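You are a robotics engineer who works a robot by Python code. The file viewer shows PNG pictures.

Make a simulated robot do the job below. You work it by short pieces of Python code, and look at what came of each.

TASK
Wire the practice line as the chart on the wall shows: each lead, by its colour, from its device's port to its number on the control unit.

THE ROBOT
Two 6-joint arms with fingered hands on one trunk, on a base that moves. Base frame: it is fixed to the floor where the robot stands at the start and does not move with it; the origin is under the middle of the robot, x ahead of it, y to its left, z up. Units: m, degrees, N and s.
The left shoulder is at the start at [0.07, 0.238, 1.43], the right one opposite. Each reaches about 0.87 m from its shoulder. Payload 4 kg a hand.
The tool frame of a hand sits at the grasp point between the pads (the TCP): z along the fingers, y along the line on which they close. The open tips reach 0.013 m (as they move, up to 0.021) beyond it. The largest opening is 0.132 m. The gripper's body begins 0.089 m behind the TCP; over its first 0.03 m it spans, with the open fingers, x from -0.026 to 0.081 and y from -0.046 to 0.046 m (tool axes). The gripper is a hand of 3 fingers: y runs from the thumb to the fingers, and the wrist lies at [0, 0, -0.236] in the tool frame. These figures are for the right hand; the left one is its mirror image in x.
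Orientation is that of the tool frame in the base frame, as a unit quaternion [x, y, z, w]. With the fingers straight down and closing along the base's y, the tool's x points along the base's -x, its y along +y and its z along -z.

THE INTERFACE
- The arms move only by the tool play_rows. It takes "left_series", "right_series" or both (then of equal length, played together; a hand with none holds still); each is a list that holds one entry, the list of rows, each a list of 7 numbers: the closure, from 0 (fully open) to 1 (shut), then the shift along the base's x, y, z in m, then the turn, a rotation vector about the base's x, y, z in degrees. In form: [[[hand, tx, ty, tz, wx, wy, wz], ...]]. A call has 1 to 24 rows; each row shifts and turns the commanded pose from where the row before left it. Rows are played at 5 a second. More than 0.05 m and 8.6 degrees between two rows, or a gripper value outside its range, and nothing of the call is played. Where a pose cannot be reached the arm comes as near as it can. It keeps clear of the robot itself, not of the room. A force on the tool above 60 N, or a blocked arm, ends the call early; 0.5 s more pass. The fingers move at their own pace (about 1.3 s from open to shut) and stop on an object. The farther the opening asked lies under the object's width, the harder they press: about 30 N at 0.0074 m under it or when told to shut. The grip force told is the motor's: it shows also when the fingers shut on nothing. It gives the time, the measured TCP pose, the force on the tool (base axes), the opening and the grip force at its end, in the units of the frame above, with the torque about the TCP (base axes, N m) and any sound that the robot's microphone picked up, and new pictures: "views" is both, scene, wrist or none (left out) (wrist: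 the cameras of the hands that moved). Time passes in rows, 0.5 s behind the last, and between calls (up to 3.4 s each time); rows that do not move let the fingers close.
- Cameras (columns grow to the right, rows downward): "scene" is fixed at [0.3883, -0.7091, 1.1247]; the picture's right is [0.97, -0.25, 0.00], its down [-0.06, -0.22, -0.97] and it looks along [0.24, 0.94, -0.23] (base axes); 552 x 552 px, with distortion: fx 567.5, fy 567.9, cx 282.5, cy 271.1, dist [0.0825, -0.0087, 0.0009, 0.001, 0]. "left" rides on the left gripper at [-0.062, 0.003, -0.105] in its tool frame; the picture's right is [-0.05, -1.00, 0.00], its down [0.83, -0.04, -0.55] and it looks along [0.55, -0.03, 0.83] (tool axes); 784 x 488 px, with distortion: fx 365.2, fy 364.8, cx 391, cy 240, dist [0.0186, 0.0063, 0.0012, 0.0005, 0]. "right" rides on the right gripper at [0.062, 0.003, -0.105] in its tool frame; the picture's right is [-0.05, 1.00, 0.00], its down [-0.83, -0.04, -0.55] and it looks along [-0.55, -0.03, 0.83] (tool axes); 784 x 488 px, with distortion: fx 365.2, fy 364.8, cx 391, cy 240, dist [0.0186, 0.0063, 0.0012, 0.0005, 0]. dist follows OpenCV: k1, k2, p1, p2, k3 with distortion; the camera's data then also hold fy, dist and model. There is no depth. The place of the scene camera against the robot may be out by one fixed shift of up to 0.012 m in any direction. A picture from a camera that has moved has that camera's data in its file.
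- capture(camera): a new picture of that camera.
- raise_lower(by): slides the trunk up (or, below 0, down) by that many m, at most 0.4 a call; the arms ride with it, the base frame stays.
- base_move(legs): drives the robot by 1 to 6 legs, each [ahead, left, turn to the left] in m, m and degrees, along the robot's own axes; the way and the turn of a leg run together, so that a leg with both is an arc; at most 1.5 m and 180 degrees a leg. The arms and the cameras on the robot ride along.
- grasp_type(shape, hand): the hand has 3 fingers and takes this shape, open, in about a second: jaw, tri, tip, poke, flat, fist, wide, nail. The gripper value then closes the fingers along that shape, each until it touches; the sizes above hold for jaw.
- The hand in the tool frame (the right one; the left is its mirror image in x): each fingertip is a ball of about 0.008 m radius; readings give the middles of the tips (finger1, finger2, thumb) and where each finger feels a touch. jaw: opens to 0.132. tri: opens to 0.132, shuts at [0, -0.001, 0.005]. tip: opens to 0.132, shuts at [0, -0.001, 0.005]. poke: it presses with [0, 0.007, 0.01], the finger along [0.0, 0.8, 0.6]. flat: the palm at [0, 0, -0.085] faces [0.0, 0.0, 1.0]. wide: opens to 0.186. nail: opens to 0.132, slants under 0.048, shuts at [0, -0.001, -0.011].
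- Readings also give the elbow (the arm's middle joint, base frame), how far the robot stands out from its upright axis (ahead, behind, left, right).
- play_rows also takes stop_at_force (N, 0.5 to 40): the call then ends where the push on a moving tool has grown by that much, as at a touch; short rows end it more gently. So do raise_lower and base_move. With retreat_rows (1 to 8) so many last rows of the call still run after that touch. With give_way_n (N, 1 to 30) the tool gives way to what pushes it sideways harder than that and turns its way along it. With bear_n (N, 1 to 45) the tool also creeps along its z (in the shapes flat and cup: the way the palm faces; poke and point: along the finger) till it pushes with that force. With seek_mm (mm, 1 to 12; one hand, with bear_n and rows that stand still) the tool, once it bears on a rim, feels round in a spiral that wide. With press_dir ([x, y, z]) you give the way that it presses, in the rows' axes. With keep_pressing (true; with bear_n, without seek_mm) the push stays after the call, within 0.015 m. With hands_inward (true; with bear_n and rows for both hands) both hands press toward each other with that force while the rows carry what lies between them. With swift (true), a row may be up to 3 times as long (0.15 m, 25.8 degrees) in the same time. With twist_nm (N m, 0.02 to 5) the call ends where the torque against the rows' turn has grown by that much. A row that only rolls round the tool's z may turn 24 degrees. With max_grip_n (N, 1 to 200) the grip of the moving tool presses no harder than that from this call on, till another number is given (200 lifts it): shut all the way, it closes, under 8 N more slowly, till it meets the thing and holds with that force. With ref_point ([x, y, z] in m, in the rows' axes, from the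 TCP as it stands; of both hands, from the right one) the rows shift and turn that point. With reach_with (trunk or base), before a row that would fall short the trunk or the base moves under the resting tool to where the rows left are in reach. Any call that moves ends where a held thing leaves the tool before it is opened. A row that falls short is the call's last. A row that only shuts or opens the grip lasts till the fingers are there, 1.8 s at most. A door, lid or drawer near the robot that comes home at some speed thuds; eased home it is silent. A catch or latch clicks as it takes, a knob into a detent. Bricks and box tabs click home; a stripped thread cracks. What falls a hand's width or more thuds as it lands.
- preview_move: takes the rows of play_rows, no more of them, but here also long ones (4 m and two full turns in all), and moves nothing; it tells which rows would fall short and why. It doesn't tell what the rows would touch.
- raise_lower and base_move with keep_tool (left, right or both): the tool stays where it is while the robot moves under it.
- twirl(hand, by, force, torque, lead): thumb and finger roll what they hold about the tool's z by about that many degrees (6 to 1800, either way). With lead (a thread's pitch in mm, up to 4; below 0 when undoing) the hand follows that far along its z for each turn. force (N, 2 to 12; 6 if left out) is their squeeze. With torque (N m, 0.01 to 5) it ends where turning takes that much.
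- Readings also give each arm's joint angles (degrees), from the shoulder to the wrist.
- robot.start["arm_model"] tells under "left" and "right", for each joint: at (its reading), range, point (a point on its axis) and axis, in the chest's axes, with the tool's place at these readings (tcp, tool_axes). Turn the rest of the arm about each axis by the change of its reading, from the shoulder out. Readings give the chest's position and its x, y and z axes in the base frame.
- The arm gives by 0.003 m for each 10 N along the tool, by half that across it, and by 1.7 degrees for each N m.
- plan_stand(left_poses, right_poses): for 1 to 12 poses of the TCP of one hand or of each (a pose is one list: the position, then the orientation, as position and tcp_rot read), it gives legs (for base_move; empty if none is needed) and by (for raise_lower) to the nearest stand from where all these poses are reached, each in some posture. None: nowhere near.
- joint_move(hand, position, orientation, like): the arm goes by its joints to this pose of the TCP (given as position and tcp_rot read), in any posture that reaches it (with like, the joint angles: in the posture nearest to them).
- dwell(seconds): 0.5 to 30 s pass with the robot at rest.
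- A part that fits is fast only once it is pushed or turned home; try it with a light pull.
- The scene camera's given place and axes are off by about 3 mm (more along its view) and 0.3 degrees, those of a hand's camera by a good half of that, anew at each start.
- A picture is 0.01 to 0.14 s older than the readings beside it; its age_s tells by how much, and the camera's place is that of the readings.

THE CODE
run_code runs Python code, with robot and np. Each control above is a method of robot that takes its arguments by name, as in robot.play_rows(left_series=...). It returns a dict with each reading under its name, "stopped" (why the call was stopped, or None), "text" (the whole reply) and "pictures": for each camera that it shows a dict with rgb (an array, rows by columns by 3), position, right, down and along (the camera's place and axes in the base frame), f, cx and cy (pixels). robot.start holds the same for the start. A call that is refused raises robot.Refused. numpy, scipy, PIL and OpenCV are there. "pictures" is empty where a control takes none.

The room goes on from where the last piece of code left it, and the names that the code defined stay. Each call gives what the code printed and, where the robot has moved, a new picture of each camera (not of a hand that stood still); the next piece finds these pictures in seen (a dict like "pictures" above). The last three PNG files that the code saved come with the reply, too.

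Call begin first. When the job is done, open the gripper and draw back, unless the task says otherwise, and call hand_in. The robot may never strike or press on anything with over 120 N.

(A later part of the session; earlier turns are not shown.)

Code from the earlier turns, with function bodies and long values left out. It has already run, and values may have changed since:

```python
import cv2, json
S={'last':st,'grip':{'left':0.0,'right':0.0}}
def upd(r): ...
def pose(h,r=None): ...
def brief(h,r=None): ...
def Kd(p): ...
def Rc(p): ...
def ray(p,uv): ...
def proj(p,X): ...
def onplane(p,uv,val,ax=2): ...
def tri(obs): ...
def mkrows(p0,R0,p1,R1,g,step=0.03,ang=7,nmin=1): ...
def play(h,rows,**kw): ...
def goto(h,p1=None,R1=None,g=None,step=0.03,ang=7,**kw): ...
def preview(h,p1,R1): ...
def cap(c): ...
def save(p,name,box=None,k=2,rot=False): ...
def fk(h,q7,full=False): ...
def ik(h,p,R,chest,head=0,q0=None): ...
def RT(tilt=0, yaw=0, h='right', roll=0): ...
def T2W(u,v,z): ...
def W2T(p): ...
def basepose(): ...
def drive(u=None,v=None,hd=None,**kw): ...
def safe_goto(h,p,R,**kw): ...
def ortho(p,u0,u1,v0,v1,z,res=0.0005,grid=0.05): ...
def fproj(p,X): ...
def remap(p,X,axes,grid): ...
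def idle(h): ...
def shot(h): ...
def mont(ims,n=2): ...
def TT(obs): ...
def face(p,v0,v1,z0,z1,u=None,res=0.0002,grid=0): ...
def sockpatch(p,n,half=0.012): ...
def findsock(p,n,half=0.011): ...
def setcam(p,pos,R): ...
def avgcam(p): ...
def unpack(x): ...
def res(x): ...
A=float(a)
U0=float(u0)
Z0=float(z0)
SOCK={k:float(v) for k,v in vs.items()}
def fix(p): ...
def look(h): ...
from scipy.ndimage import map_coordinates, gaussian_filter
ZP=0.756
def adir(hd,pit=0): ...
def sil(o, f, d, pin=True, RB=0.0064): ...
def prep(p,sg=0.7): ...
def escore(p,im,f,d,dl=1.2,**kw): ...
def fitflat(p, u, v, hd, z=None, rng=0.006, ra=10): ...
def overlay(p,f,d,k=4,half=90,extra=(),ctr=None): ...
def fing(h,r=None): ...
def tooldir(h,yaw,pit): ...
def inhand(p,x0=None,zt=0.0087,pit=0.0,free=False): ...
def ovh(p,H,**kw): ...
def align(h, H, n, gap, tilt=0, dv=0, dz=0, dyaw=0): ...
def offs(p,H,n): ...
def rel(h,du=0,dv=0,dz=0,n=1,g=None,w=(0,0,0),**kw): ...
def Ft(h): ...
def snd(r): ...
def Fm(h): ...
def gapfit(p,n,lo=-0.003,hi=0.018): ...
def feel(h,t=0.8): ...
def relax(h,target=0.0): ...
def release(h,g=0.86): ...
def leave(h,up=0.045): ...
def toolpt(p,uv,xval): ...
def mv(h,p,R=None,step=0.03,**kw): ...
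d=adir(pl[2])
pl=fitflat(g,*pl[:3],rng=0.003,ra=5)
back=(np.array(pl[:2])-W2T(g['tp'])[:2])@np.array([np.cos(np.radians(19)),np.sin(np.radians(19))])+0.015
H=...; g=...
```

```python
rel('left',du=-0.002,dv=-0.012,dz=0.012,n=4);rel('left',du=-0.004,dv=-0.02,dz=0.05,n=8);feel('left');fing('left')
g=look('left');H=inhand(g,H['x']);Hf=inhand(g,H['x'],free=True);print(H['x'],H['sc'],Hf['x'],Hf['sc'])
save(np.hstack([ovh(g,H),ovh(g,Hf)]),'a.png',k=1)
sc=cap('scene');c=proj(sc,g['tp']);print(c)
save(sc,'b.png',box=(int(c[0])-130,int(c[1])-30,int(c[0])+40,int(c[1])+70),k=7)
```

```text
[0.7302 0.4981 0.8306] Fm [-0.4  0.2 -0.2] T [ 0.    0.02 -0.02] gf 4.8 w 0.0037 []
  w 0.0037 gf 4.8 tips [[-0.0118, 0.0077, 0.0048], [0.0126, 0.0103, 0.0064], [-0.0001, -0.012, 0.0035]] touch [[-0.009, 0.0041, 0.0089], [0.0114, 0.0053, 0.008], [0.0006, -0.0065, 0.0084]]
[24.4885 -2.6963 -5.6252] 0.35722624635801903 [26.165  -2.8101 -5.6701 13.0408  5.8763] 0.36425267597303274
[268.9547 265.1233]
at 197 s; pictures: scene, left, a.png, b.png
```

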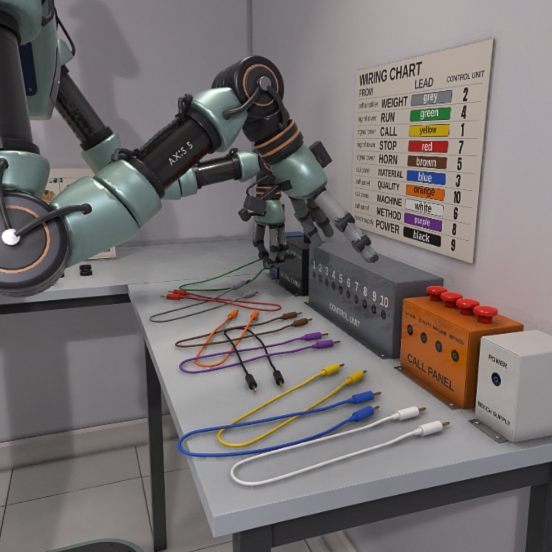

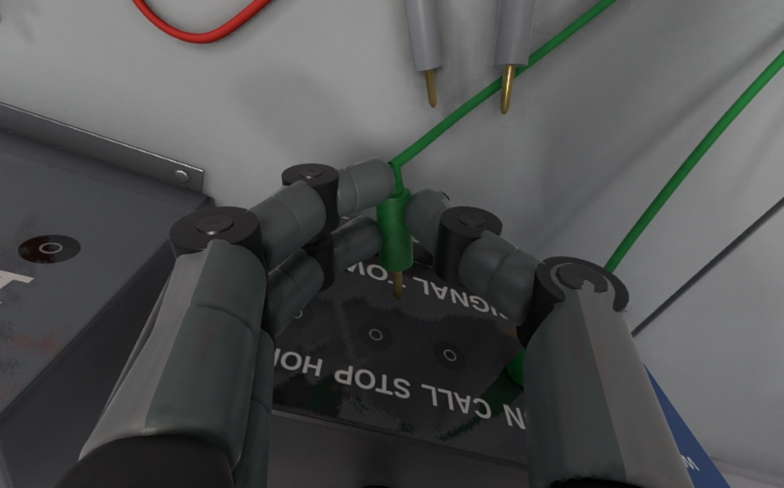

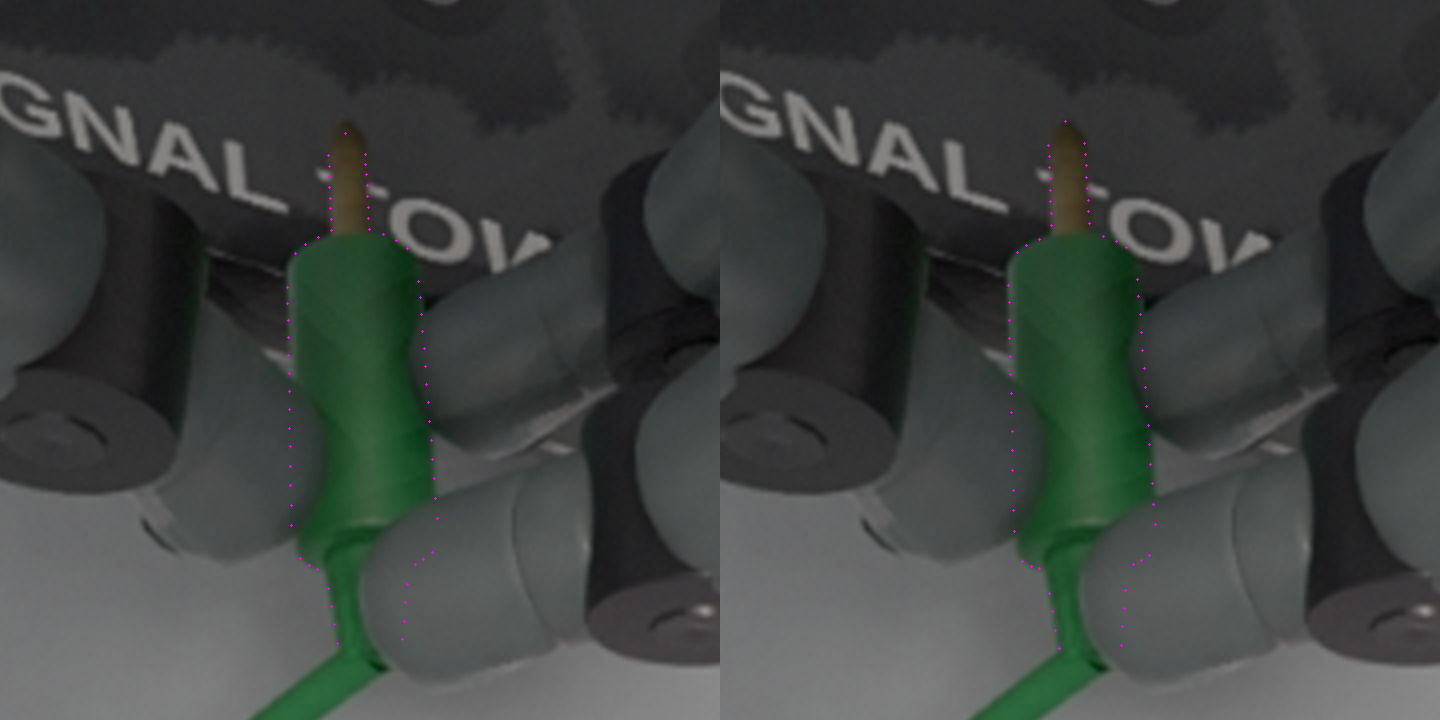

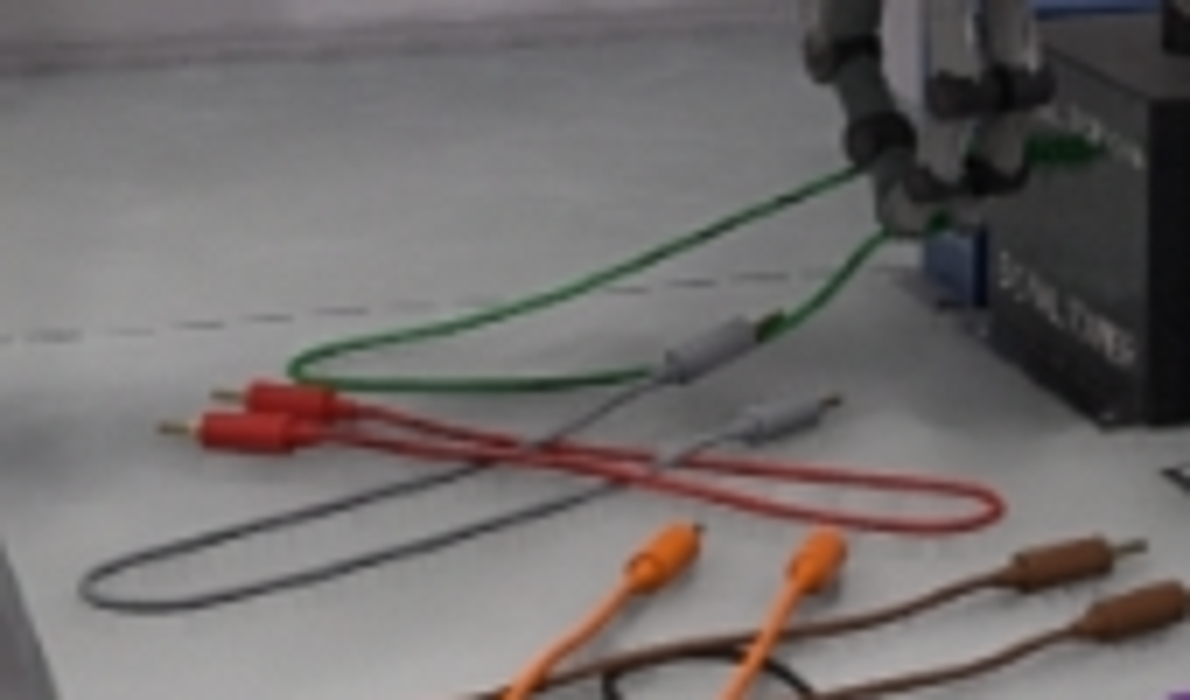

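```python
mv('left',T2W(0.742,0.515,0.855),RT(0,A+8,'left'),step=0.006)
mv('left',T2W(0.747,0.55,0.885),RT(0,A+5,'left'),step=0.006);feel('left');fing('left')
sc=cap('scene');save(sc,'b.png',box=(140,220,310,335),k=7)
```

```text
[0.7476 0.5511 0.8854] Fm [ 0.  -0.3 -0.2] T [-0.01  0.   -0.01] gf 4.6 w 0.0034 []
  w 0.0034 gf 4.6 tips [[-0.0118, 0.0077, 0.0048], [0.0126, 0.0103, 0.0064], [-0.0001, -0.012, 0.0035]] touch [[-0.0102, 0.0028, 0.009], [0.0113, 0.0045, 0.0077], [0.0009, -0.0064, 0.0083]]
at 201 s; pictures: scene, left, b.png
```

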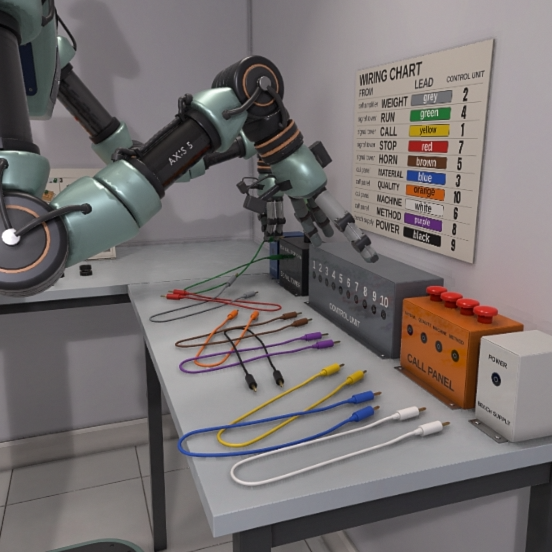

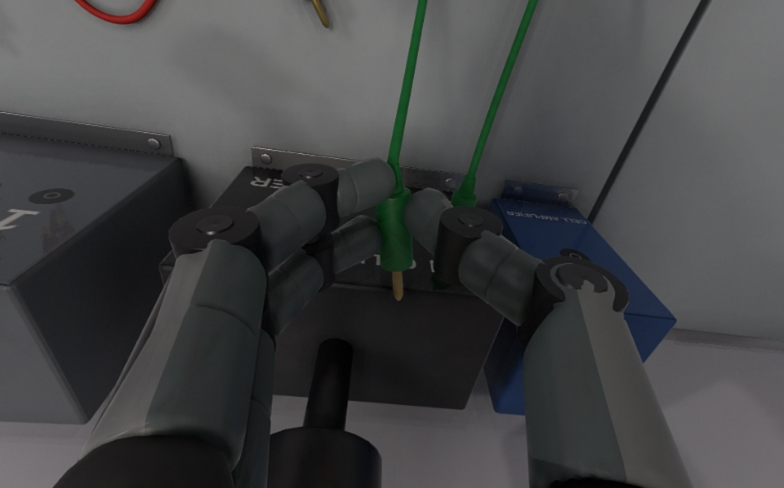

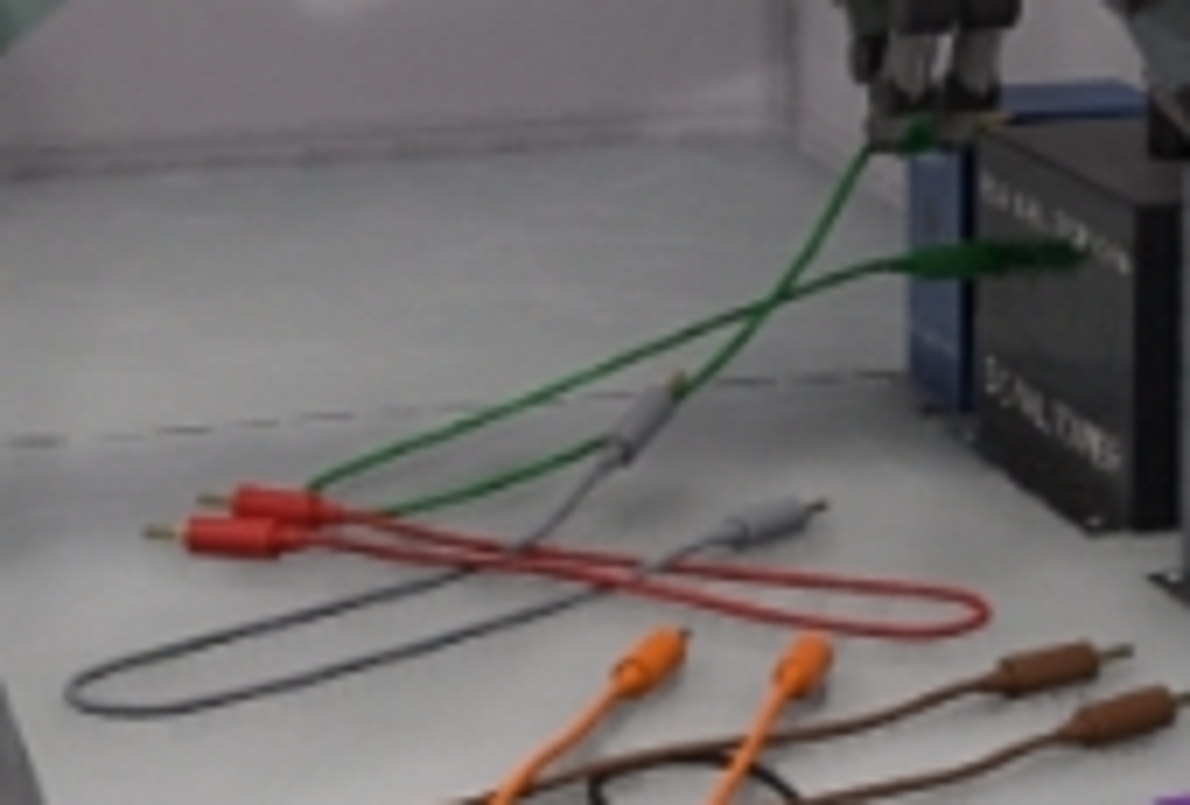

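```python
mv('left',T2W(0.745,0.61,0.895),RT(0,A+5,'left'),step=0.006);feel('left');fing('left')
sc=cap('scene');save(sc,'b.png',box=(140,220,310,335),k=7)
```

```text
[0.7468 0.6085 0.8949] Fm [-0.2  0.  -0.2] T [ 0.    0.01 -0.02] gf 4.9 w 0.0034 []
  w 0.0034 gf 4.9 tips [[-0.0118, 0.0077, 0.0048], [0.0126, 0.0103, 0.0064], [-0.0001, -0.012, 0.0035]] touch [[-0.0094, 0.0035, 0.0089], [0.0112, 0.0046, 0.0083], [0.0012, -0.0057, 0.0081]]
at 204 s; pictures: scene, left, b.png
```

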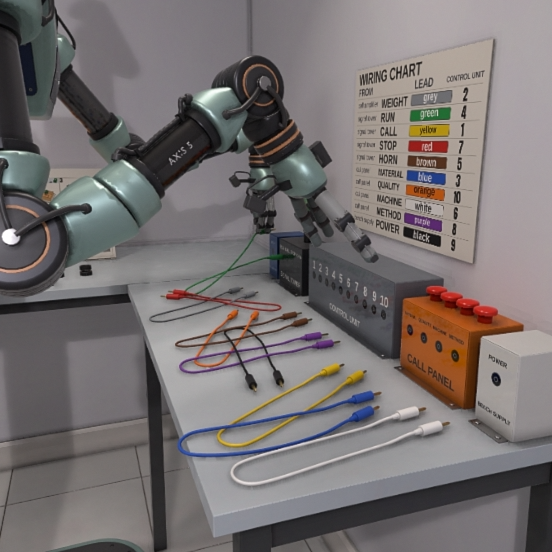

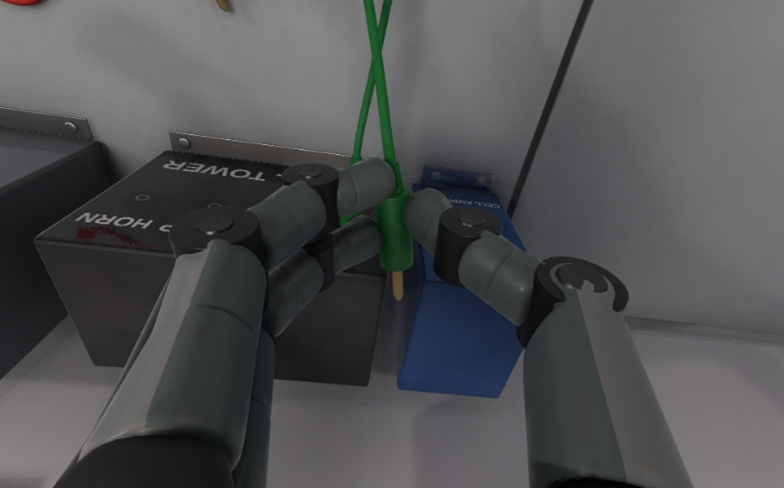

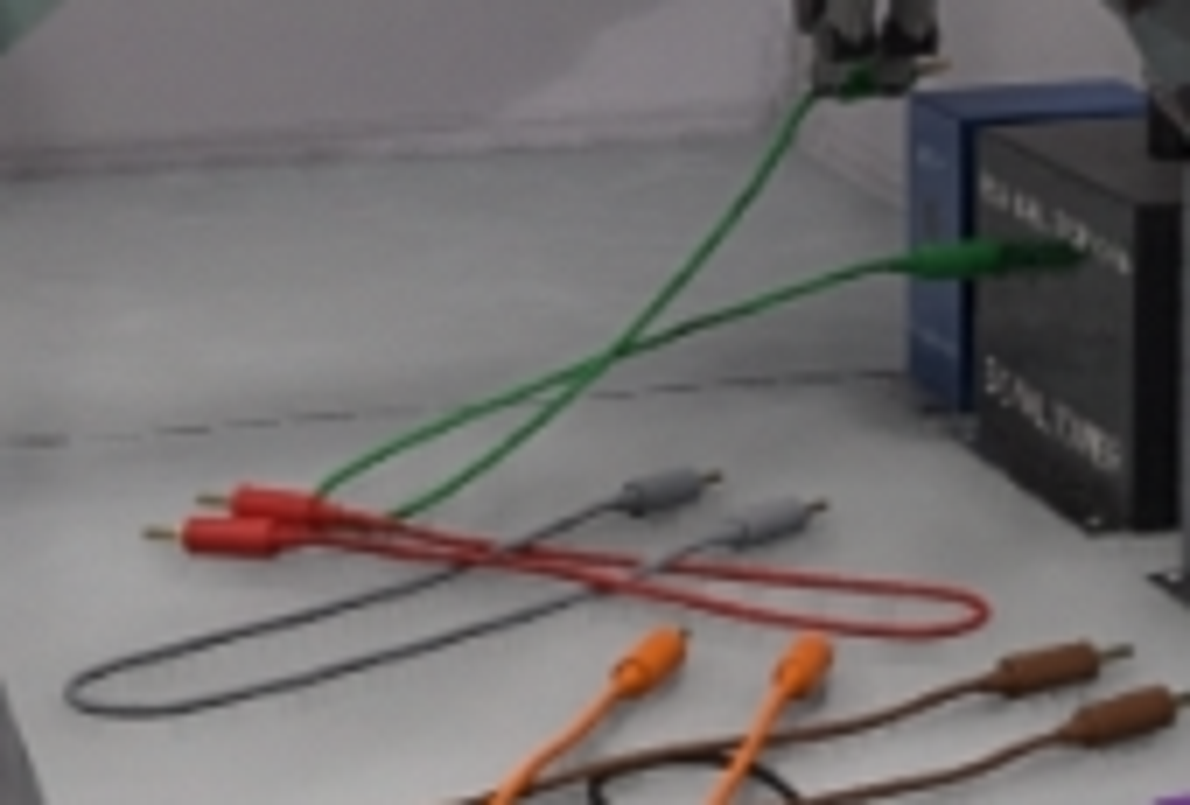

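```python
mv('left',T2W(0.735,0.58,0.925),RT(3,A+3,'left'),step=0.012)
mv('left',T2W(0.735,0.44,0.925),RT(3,A-5,'left'),step=0.012);feel('left')
drive(u=0.178,v=0.085);feel('left')
g=look('left');H=inhand(g,H['x']);Hf=inhand(g,H['x'],free=True);print(H['x'],H['sc'],Hf['x'],Hf['sc'])
Hp=inhand(g,H['x'],pit=5.0,zt=0.0098);print(Hp['x'],Hp['sc'])
p,R=align('left',Hp,'4',0.012,tilt=-3)
mv('left',p,R,step=0.01);feel('left');fing('left')
g=look('left');Hp=inhand(g,H['x'],pit=5.0,zt=0.0098);o=offs(g,Hp,'4')
save(ovh(g,Hp,extra=[T2W(U0,SOCK['4'],Z0)]),'a.png',k=1)
```

```text
STOPPED stopped in row 9 (left hand): the held thing left the tool; the commanded pose is now the measured one
[0.7358 0.5006 0.9249] Fm [-0. -0.  0.] T [-0.01 -0.03  0.  ] gf 15.0 w 0.0 []
base (array([0.1726, 0.0804]), 5.6) None chest z 1.3096
[0.7334 0.3531 0.9255] Fm [-0.   0.2 -0.1] T [-0.03 -0.01 -0.01] gf 14.7 w 0.0 []
[29.2485 -3.0954 -0.7428] 0.20121203844262434 [ 22.6269  -1.9513  -1.7182  -4.589  -18.0709] 0.21806072527240505
[27.4024 -2.7704  0.9758] 0.2008576635765818
[0.7379 0.2774 0.8261] Fm [ 0.3 -0.   0.3] T [ 0.01 -0.01  0.01] gf 15.0 w 0.0 []
  w 0.0 gf 15.0 tips [[-0.0111, 0.0032, 0.0037], [0.0118, 0.0029, 0.004], [-0.0005, -0.0035, 0.0014]] touch None
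socket-tip mm (u,v,z) [13.62 -0.98  0.23] ring [ 0.53 -1.06  0.92] yaw 1.6 pitch 2.0
at 216 s; pictures: scene, right, left, a.png
```

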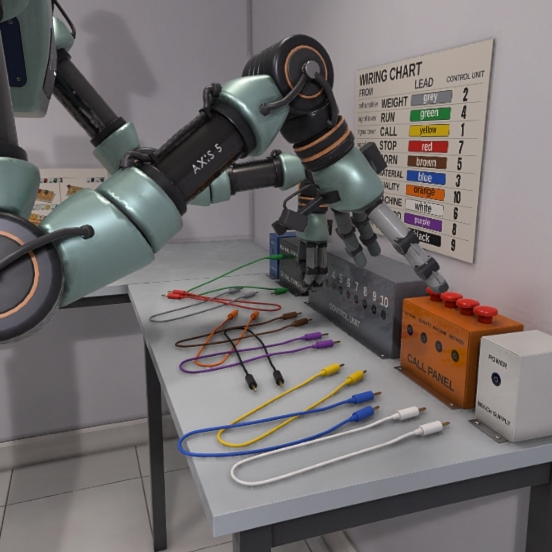

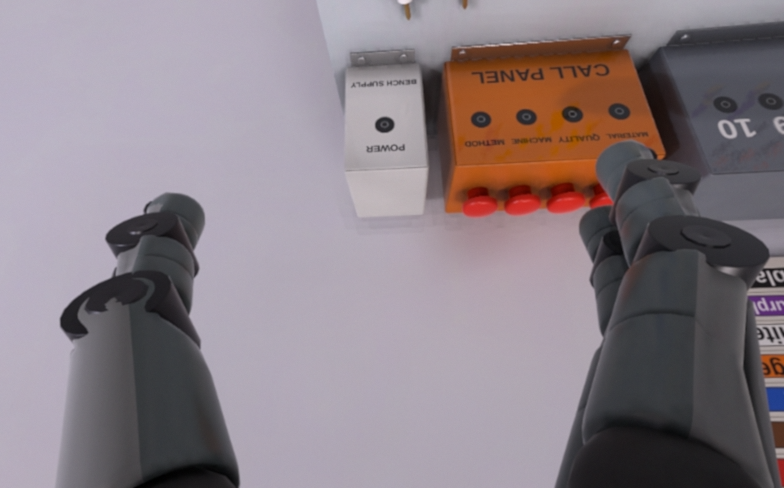

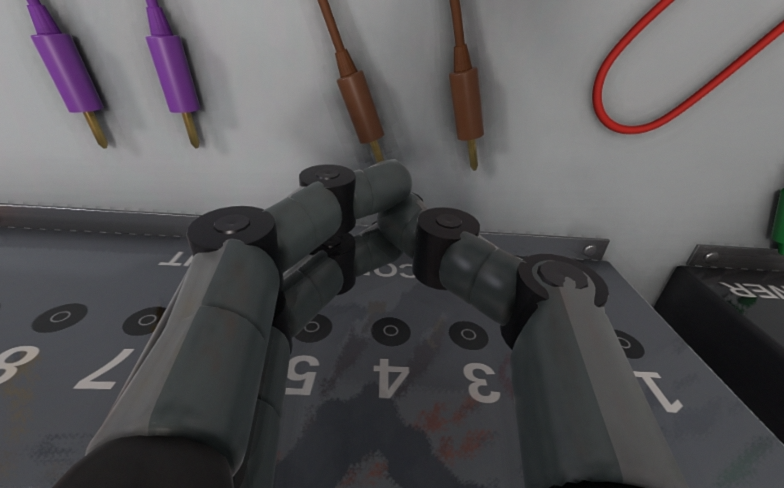

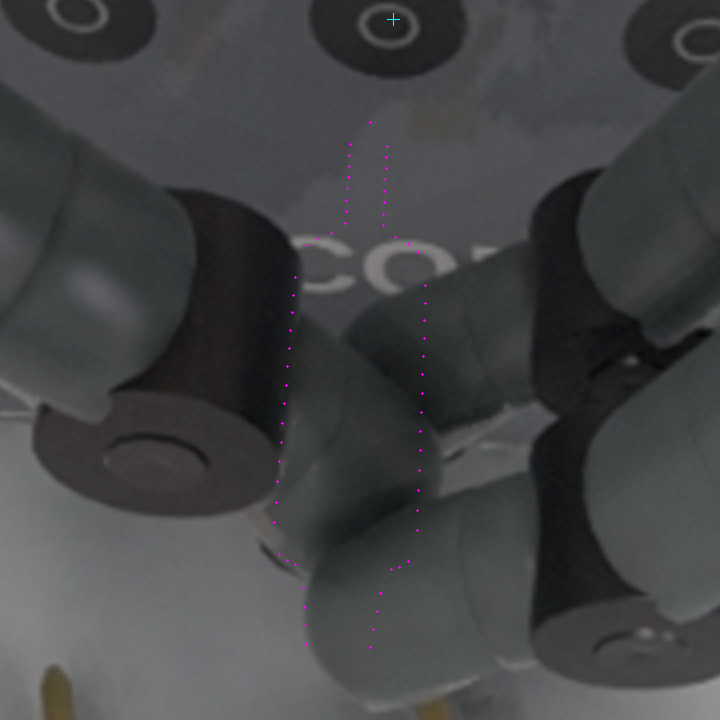

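```python
LOG=['green plug 2 slipped from grip, fell ~17cm on bench']
def play(h,rows,**kw):
    r=None
    for i in range(0,len(rows),24):
        r=upd(robot.play_rows(**{h+'_series':[rows[i:i+24]]},**kw))
        S['grip'][h]=rows[min(i+23,len(rows)-1)][0]
        if r.get('heard'): print('HEARD',r['heard'])
        if r['stopped']:
            if 'as much as was asked' in r['stopped']: print('touch stop',r['stopped'][:18]);break
            raise RuntimeError(r['stopped'])
    return r
_drive=drive
def drive(*a_,**kw):
    r=_drive(*a_,**kw)
    if r['stopped']: raise RuntimeError(r['stopped'])
    return r
mv('left',T2W(0.68,0.33,0.89),RT(5,A,'left'),g=0.6)
drive(u=0.18,v=0.22)
mv('left',T2W(0.66,0.50,0.89),RT(0,A,'left'),g=0.0);feel('left')
g=look('left');save(ortho(g,0.54,0.80,0.35,0.68,ZP,res=0.0003,grid=0.02),'a.png',k=1)
```

```text
base (array([0.1875, 0.223 ]), 5.9) None chest z 1.3095
Traceback (most recent call last):
  File "code44", line 20, in <module>
    mv('left',T2W(0.66,0.50,0.89),RT(0,A,'left'),g=0.0);feel('left')
    ~~^^^^^^^^^^^^^^^^^^^^^^^^^^^^^^^^^^^^^^^^^^^^^^^^^
  File "code35", line 6, in mv
    if not t.startswith('every row'): raise RuntimeError(t[:500])
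                                      ^^^^^^^^^^^^^^^^^^^^^^^^^^^
RuntimeError: left hand would fall short: row 1 (row 1: joint 5 at its end (1 is at the shoulder); short by 0.011 m and 2.0 degrees; the last pose is in reach with the trunk moved by 0.05 m; with reach_with the robot looks for a place from which the rows are in reach)
left fingertips at the last pose, as now bent (base frame): [[0.598, 0.529, 0.886], [0.622, 0.531, 0.886], [0.604, 0.598, 0.886]]
at 219 s; pictures: scene, right, left
```

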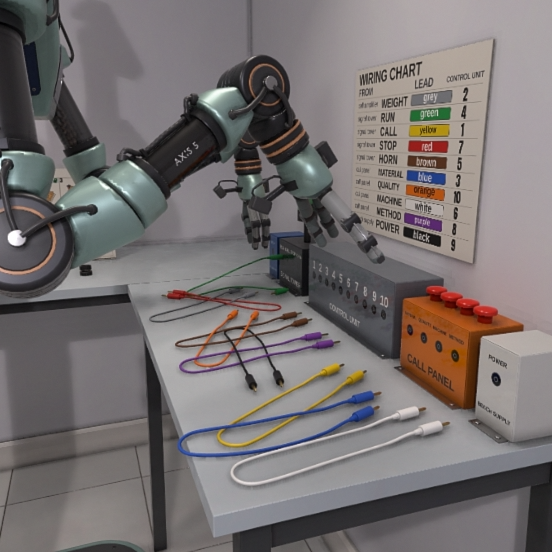

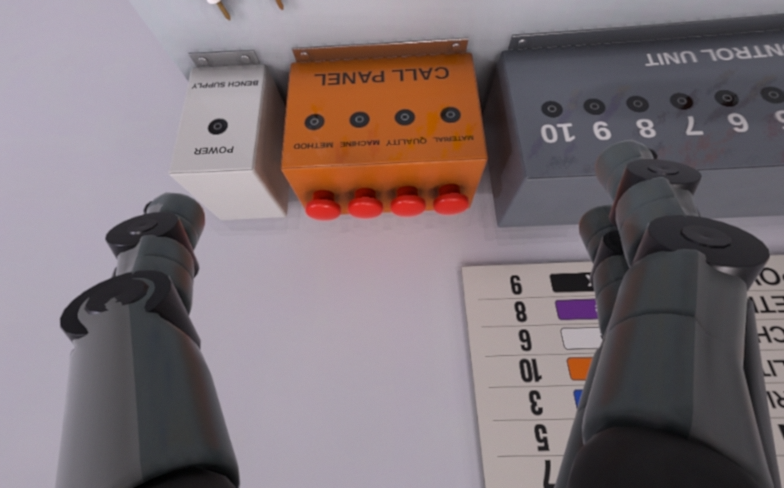

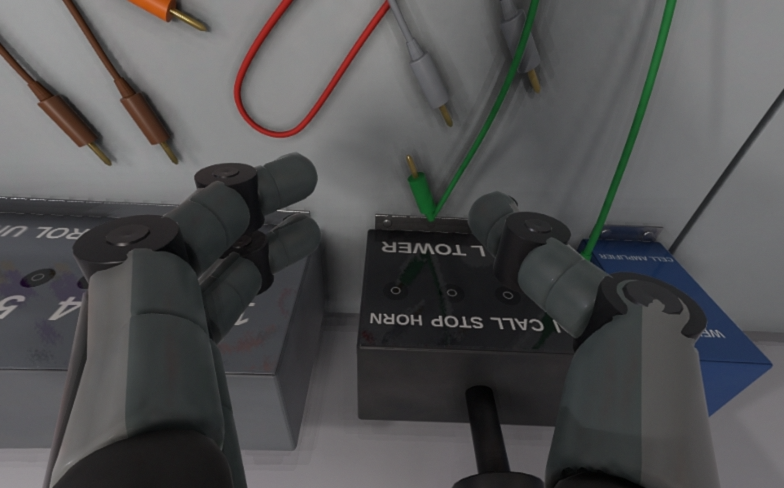

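```python
mv('left',T2W(0.72,0.49,0.83),RT(0,A+5,'left'),g=0.5);feel('left')
g=look('left');save(ortho(g,0.64,0.80,0.37,0.60,ZP,res=0.0002,grid=0.02),'a.png',k=1)
```

```text
[0.719  0.4927 0.8303] Fm [-0.1 -0.1  0.2] T [ 0.03 -0.02  0.  ] gf 0.1 w 0.0659 []
at 221 s; pictures: scene, left, a.png
```

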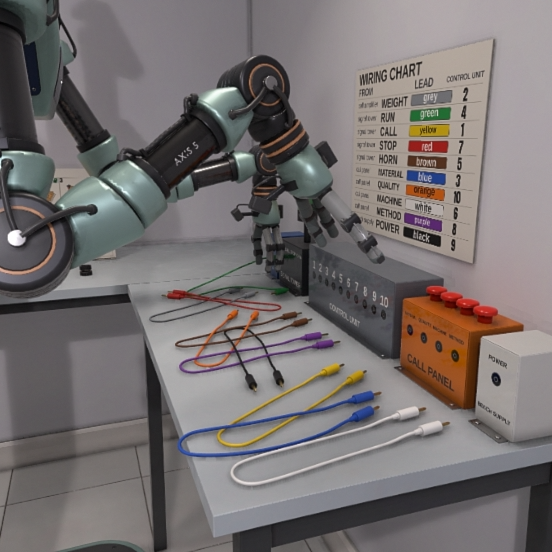

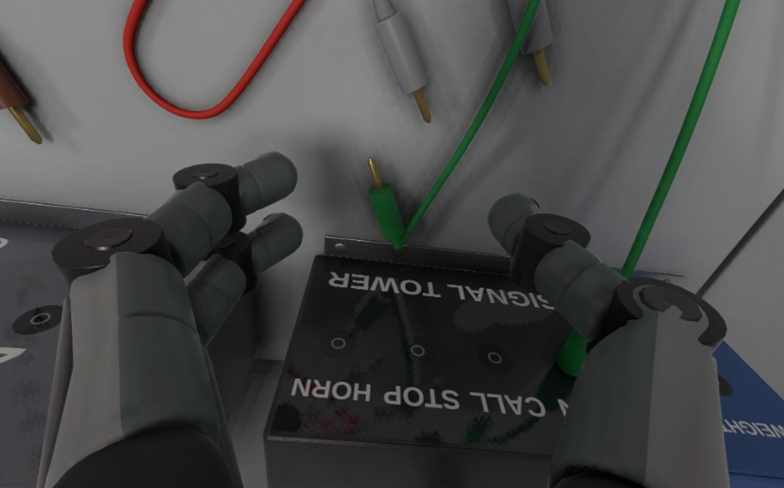

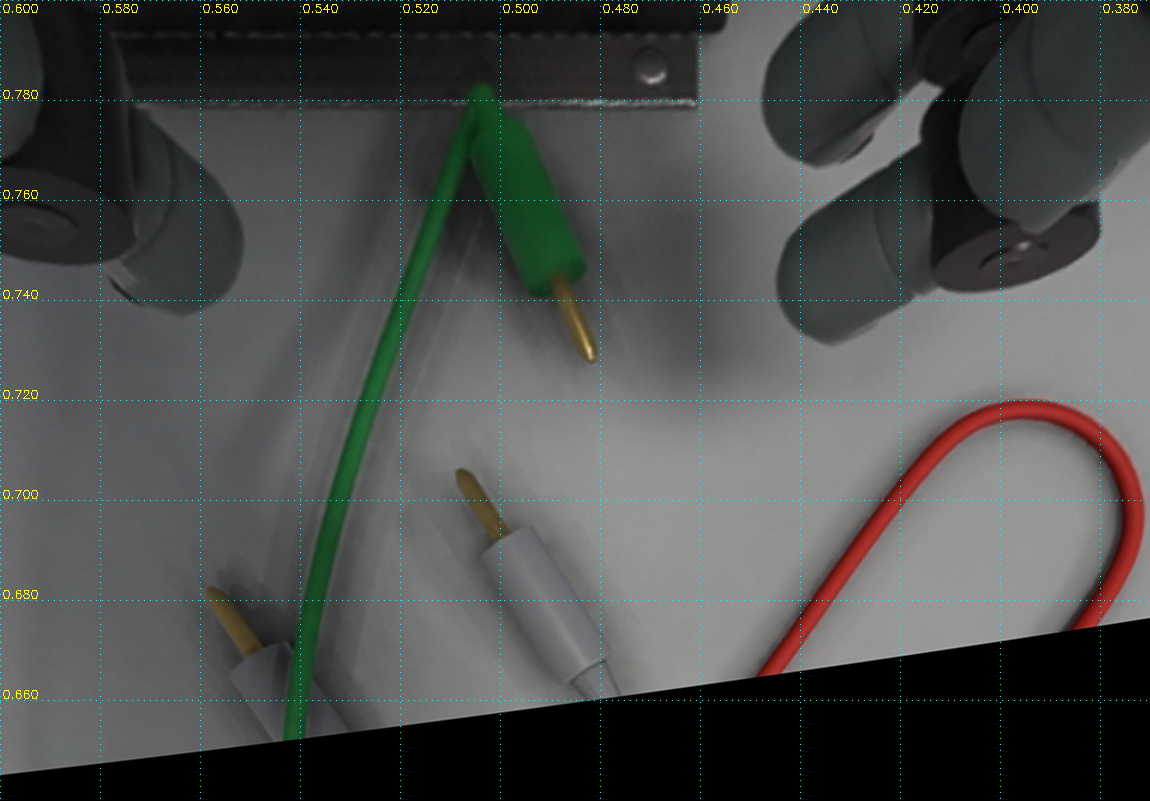

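```python
def cmask(p,col):
    hsv=cv2.cvtColor(p['rgb'],cv2.COLOR_RGB2HSV).astype(float);h,s,v=hsv[...,0]*2,hsv[...,1]/255,hsv[...,2]/255
    c={'green':(130,30),'red':(0,12),'blue':(222,18),'yellow':(50,12),'orange':(22,10),'purple':(280,20),'brown':(18,14)}[col]
    dh=np.abs((h-c[0]+180)%360-180)
    return gaussian_filter(((dh<c[1])&(s>0.4)&(v>0.1)).astype(np.float32),0.8)
def cord3d(pics,col,pt,dirv,rng=0.015,zr=(0.75,0.80)):
    # search the plane across the cord at pt=(u,v); dirv = heading of the cord
    n=np.array([-np.sin(np.radians(dirv)),np.cos(np.radians(dirv))])
    a_,z_=np.meshgrid(np.arange(-rng,rng,0.0003),np.arange(zr[0],zr[1],0.0003))
    U=pt[0]+a_*n[0];V=pt[1]+a_*n[1];c,s=np.cos(np.radians(A)),np.sin(np.radians(A))
    X=np.stack([c*U-s*V,s*U+c*V,z_],-1);sc=np.ones_like(U)
    for p in pics:
        mx,my=fproj(p,X);sc*=cv2.remap(cmask(p,col),mx.astype(np.float32),my.astype(np.float32),cv2.INTER_LINEAR)
    w=sc>0.6*sc.max()
    return np.array([U[w].mean(),V[w].mean(),z_[w].mean()]),float(sc.max()),float(z_[w].std())
mv('left',T2W(0.70,0.46,0.83),RT(0,A+25,'left'),g=0.0);feel('left');ga=look('left')
mv('left',T2W(0.70,0.55,0.86),RT(0,A-25,'left'),g=0.0);feel('left');gb=look('left')
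for u,v in ((0.76,0.513),(0.745,0.518),(0.73,0.523),(0.715,0.528),(0.70,0.532),(0.68,0.537)):
    print(cord3d([g,ga,gb],'green',(u,v),-18))
save(np.hstack([ga['rgb'],gb['rgb']]),'a.png',k=1,rot=True)
```

```text
[0.7011 0.4584 0.8297] Fm [-0.4 -0.   0.2] T [-0.   -0.02 -0.02] gf 0.0 w 0.1317 []
[0.7001 0.5517 0.8614] Fm [-0.1 -0.2 -0.1] T [-0.02 -0.01  0.01] gf 0.0 w 0.1317 []
(array([0.7569, 0.5036, 0.7632]), 0.9996034545270902, 0.00777739608587608)
(array([0.7447, 0.5171, 0.756 ]), 0.997309614201128, 0.0019337468446028992)
(array([0.7298, 0.5223, 0.7569]), 0.9970355903028812, 0.001693759039750344)
(array([0.7146, 0.5268, 0.759 ]), 0.9960689973206368, 0.0017917832728761849)
(array([0.6996, 0.5307, 0.7608]), 0.9980302202988685, 0.0017707429478474657)
(array([0.6793, 0.535 , 0.7629]), 0.9993622771067763, 0.0016640251175496495)
at 226 s; pictures: scene, left, a.png
```

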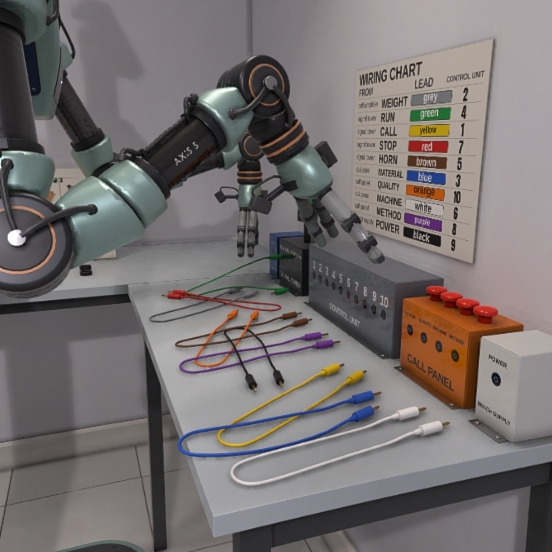

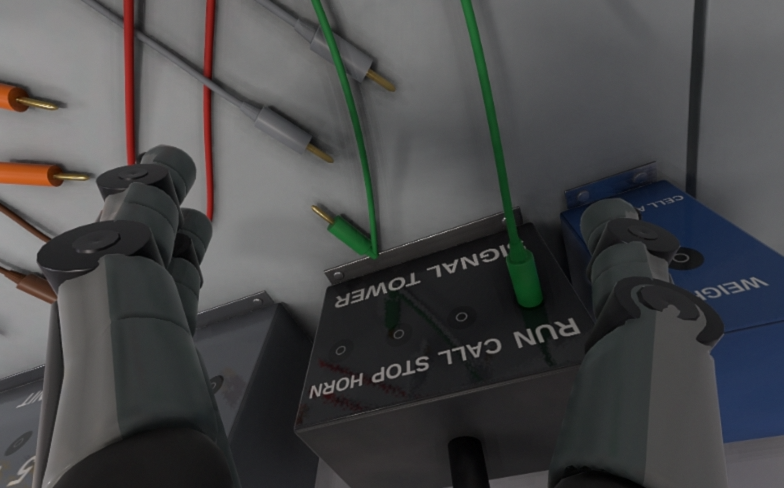

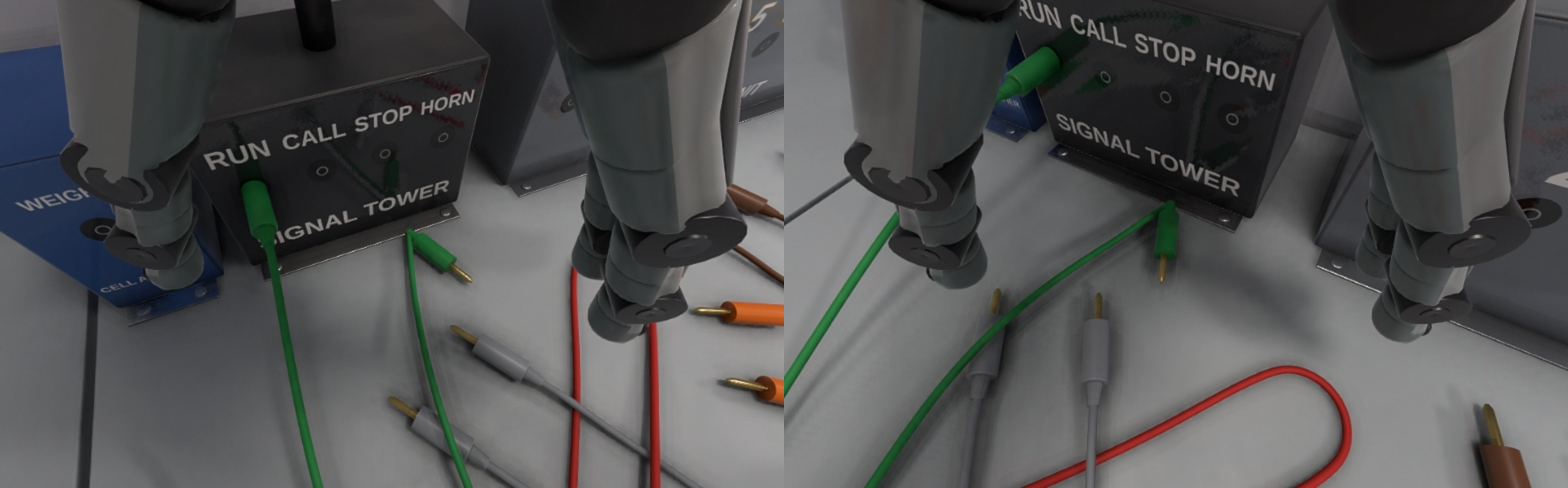

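```python
Rg=RT(0,A-16,'left')
mv('left',T2W(0.717,0.522,0.82),Rg,g=0.89)
mv('left',T2W(0.717,0.526,0.782),Rg,step=0.012);feel('left')
g=look('left');tp=W2T(g['tp']);print(tp)
rel('left',0.717-tp[0],0.5262-tp[1],0,n=1)
r=rel('left',dz=-0.021,n=10,stop_at_force=3);feel('left');fing('left')
g=look('left');save(g,'a.png',box=(250,100,550,340),k=3,rot=True)
```

```text
[0.7188 0.525  0.783 ] Fm [-0.1 -0.1  0.3] T [ 0.05 -0.01  0.03] gf 0.1 w 0.0148 []
[0.7187 0.5259 0.7825]
touch stop stopped in row 10 
[0.7158 0.5268 0.764 ] Fm [ 0.  -0.1  0.9] T [ 0.01 -0.03 -0.01] gf 0.0 w 0.0156 []
  w 0.0156 gf 0.0 tips [[-0.012, 0.0153, 0.0056], [0.0119, 0.015, 0.0052], [-0.0006, -0.0167, 0.0045]] touch [None, None, [-0.0041, -0.0187, 0.0142]]
at 234 s; pictures: scene, left, a.png
```

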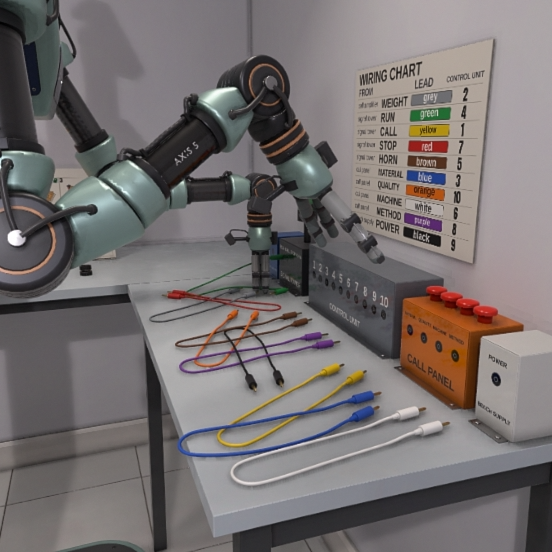

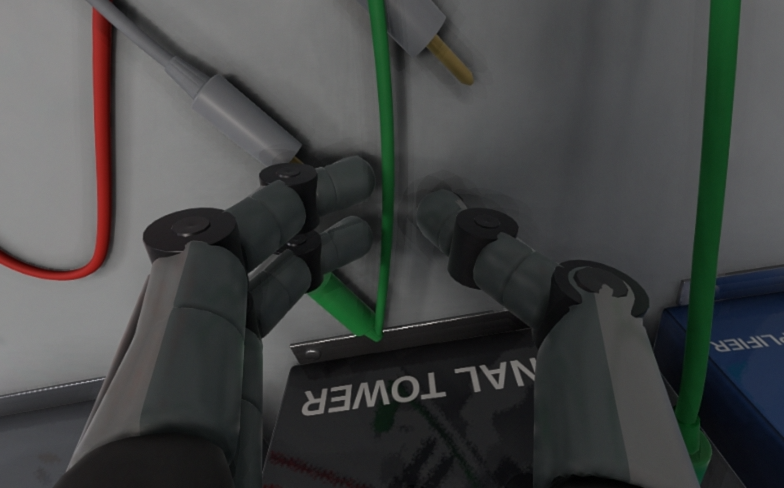

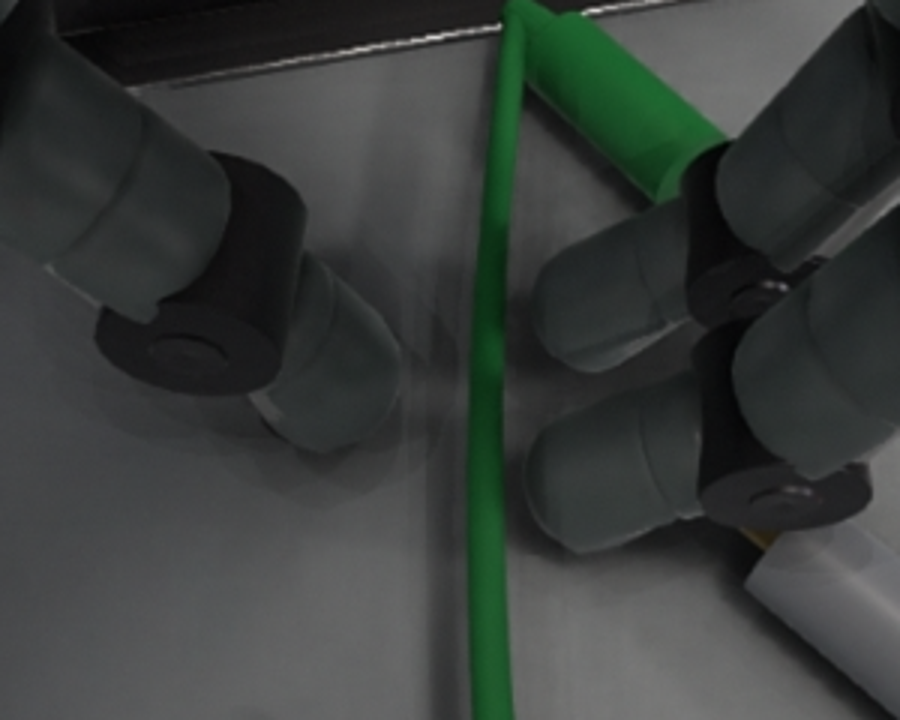

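```python
play('left',[[1,0,0,0,0,0,0]]*3,max_grip_n=8);feel('left');fing('left')
rel('left',du=-0.012,dz=0.03,n=6);feel('left');fing('left')
g=look('left');save(g,'a.png',box=(200,100,600,420),k=2,rot=True)
sc=cap('scene');save(sc,'b.png',box=(160,230,330,335),k=6)
```

```text
[0.717  0.5274 0.7661] Fm [0.2 1.  2.8] T [ 0.06  0.02 -0.03] gf 8.3 w 0.0 []
  w 0.0 gf 8.3 tips [[-0.0124, 0.0065, 0.0068], [0.0118, 0.004, 0.0063], [-0.0007, -0.0086, 0.0053]] touch [None, None, [-0.0028, -0.0102, 0.0161]]
[0.7059 0.5276 0.7941] Fm [-0.3 -0.  -0.1] T [ 0.02  0.02 -0.02] gf 8.0 w 0.0 []
  w 0.0 gf 8.0 tips [[-0.0124, 0.0065, 0.0068], [0.0118, 0.004, 0.0063], [-0.0003, -0.0067, 0.0048]] touch None
at 239 s; pictures: scene, left, a.png, b.png
```

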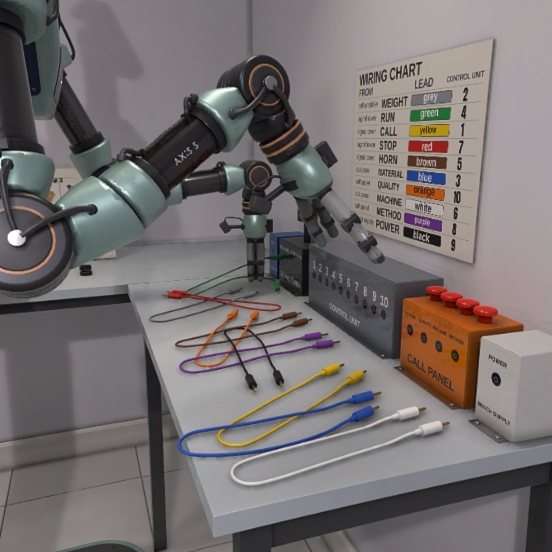

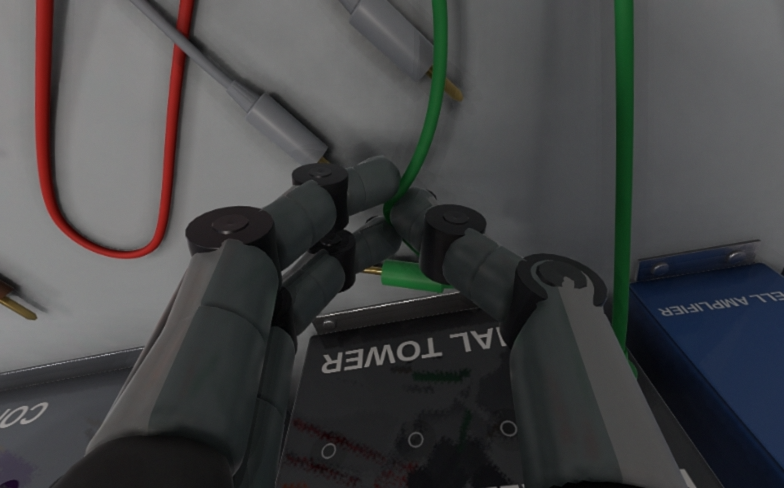

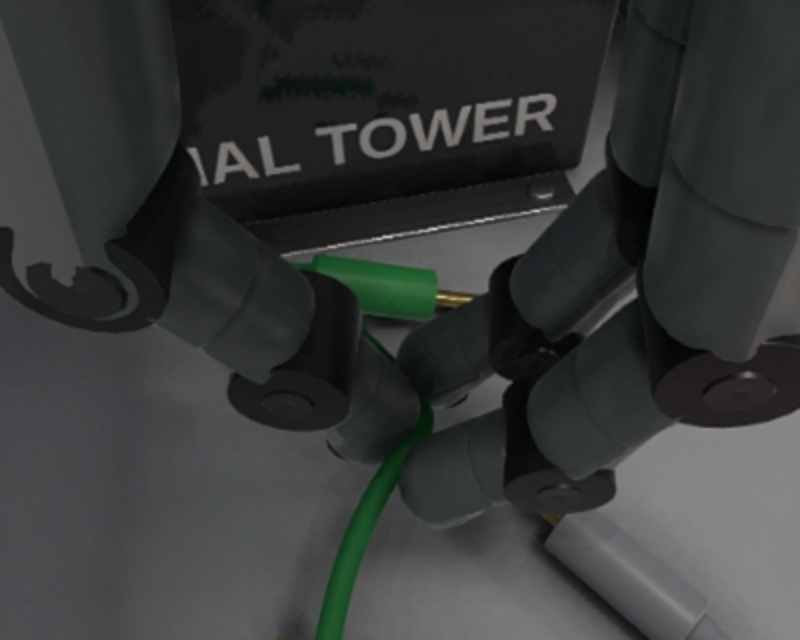

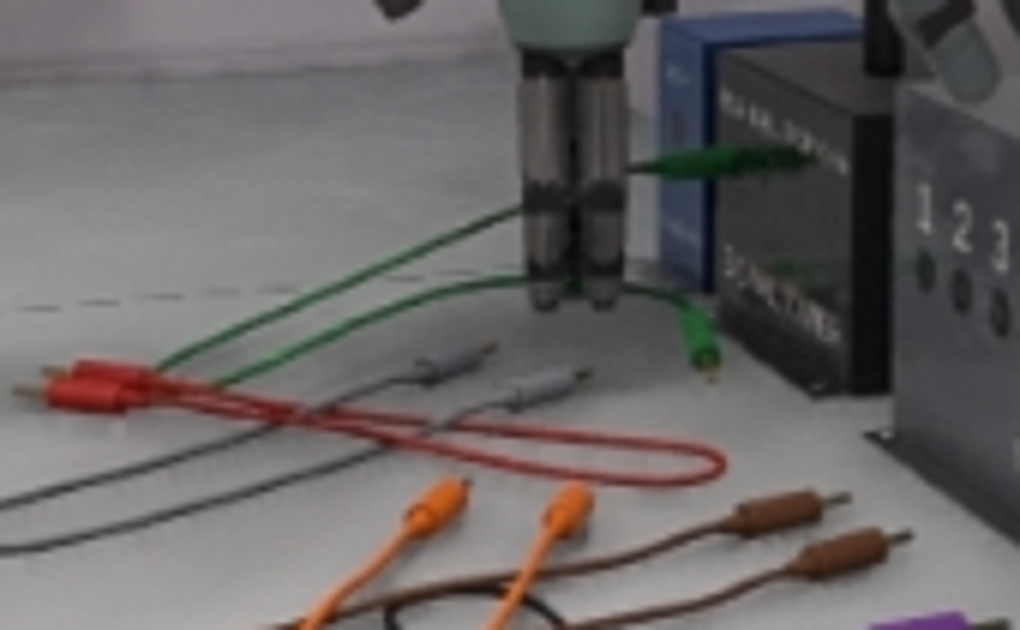

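```python
rel('left',du=-0.008,dz=0.05,n=8)
rel('left',dv=-0.07,n=12,w=(0,0,-12));feel('left',1.5);fing('left')
g=look('left');save(g,'a.png',box=(200,100,600,420),k=2,rot=True)
sc=cap('scene');save(sc,'b.png',box=(160,230,330,335),k=6)
```

```text
[0.6972 0.4559 0.8443] Fm [ 0.1 -0.  -0.2] T [0.01 0.02 0.03] gf 8.0 w 0.0 []
  w 0.0 gf 8.0 tips [[-0.0124, 0.0065, 0.0068], [0.0118, 0.004, 0.0063], [-0.0003, -0.0067, 0.0048]] touch None
at 246 s; pictures: scene, left, a.png, b.png
```

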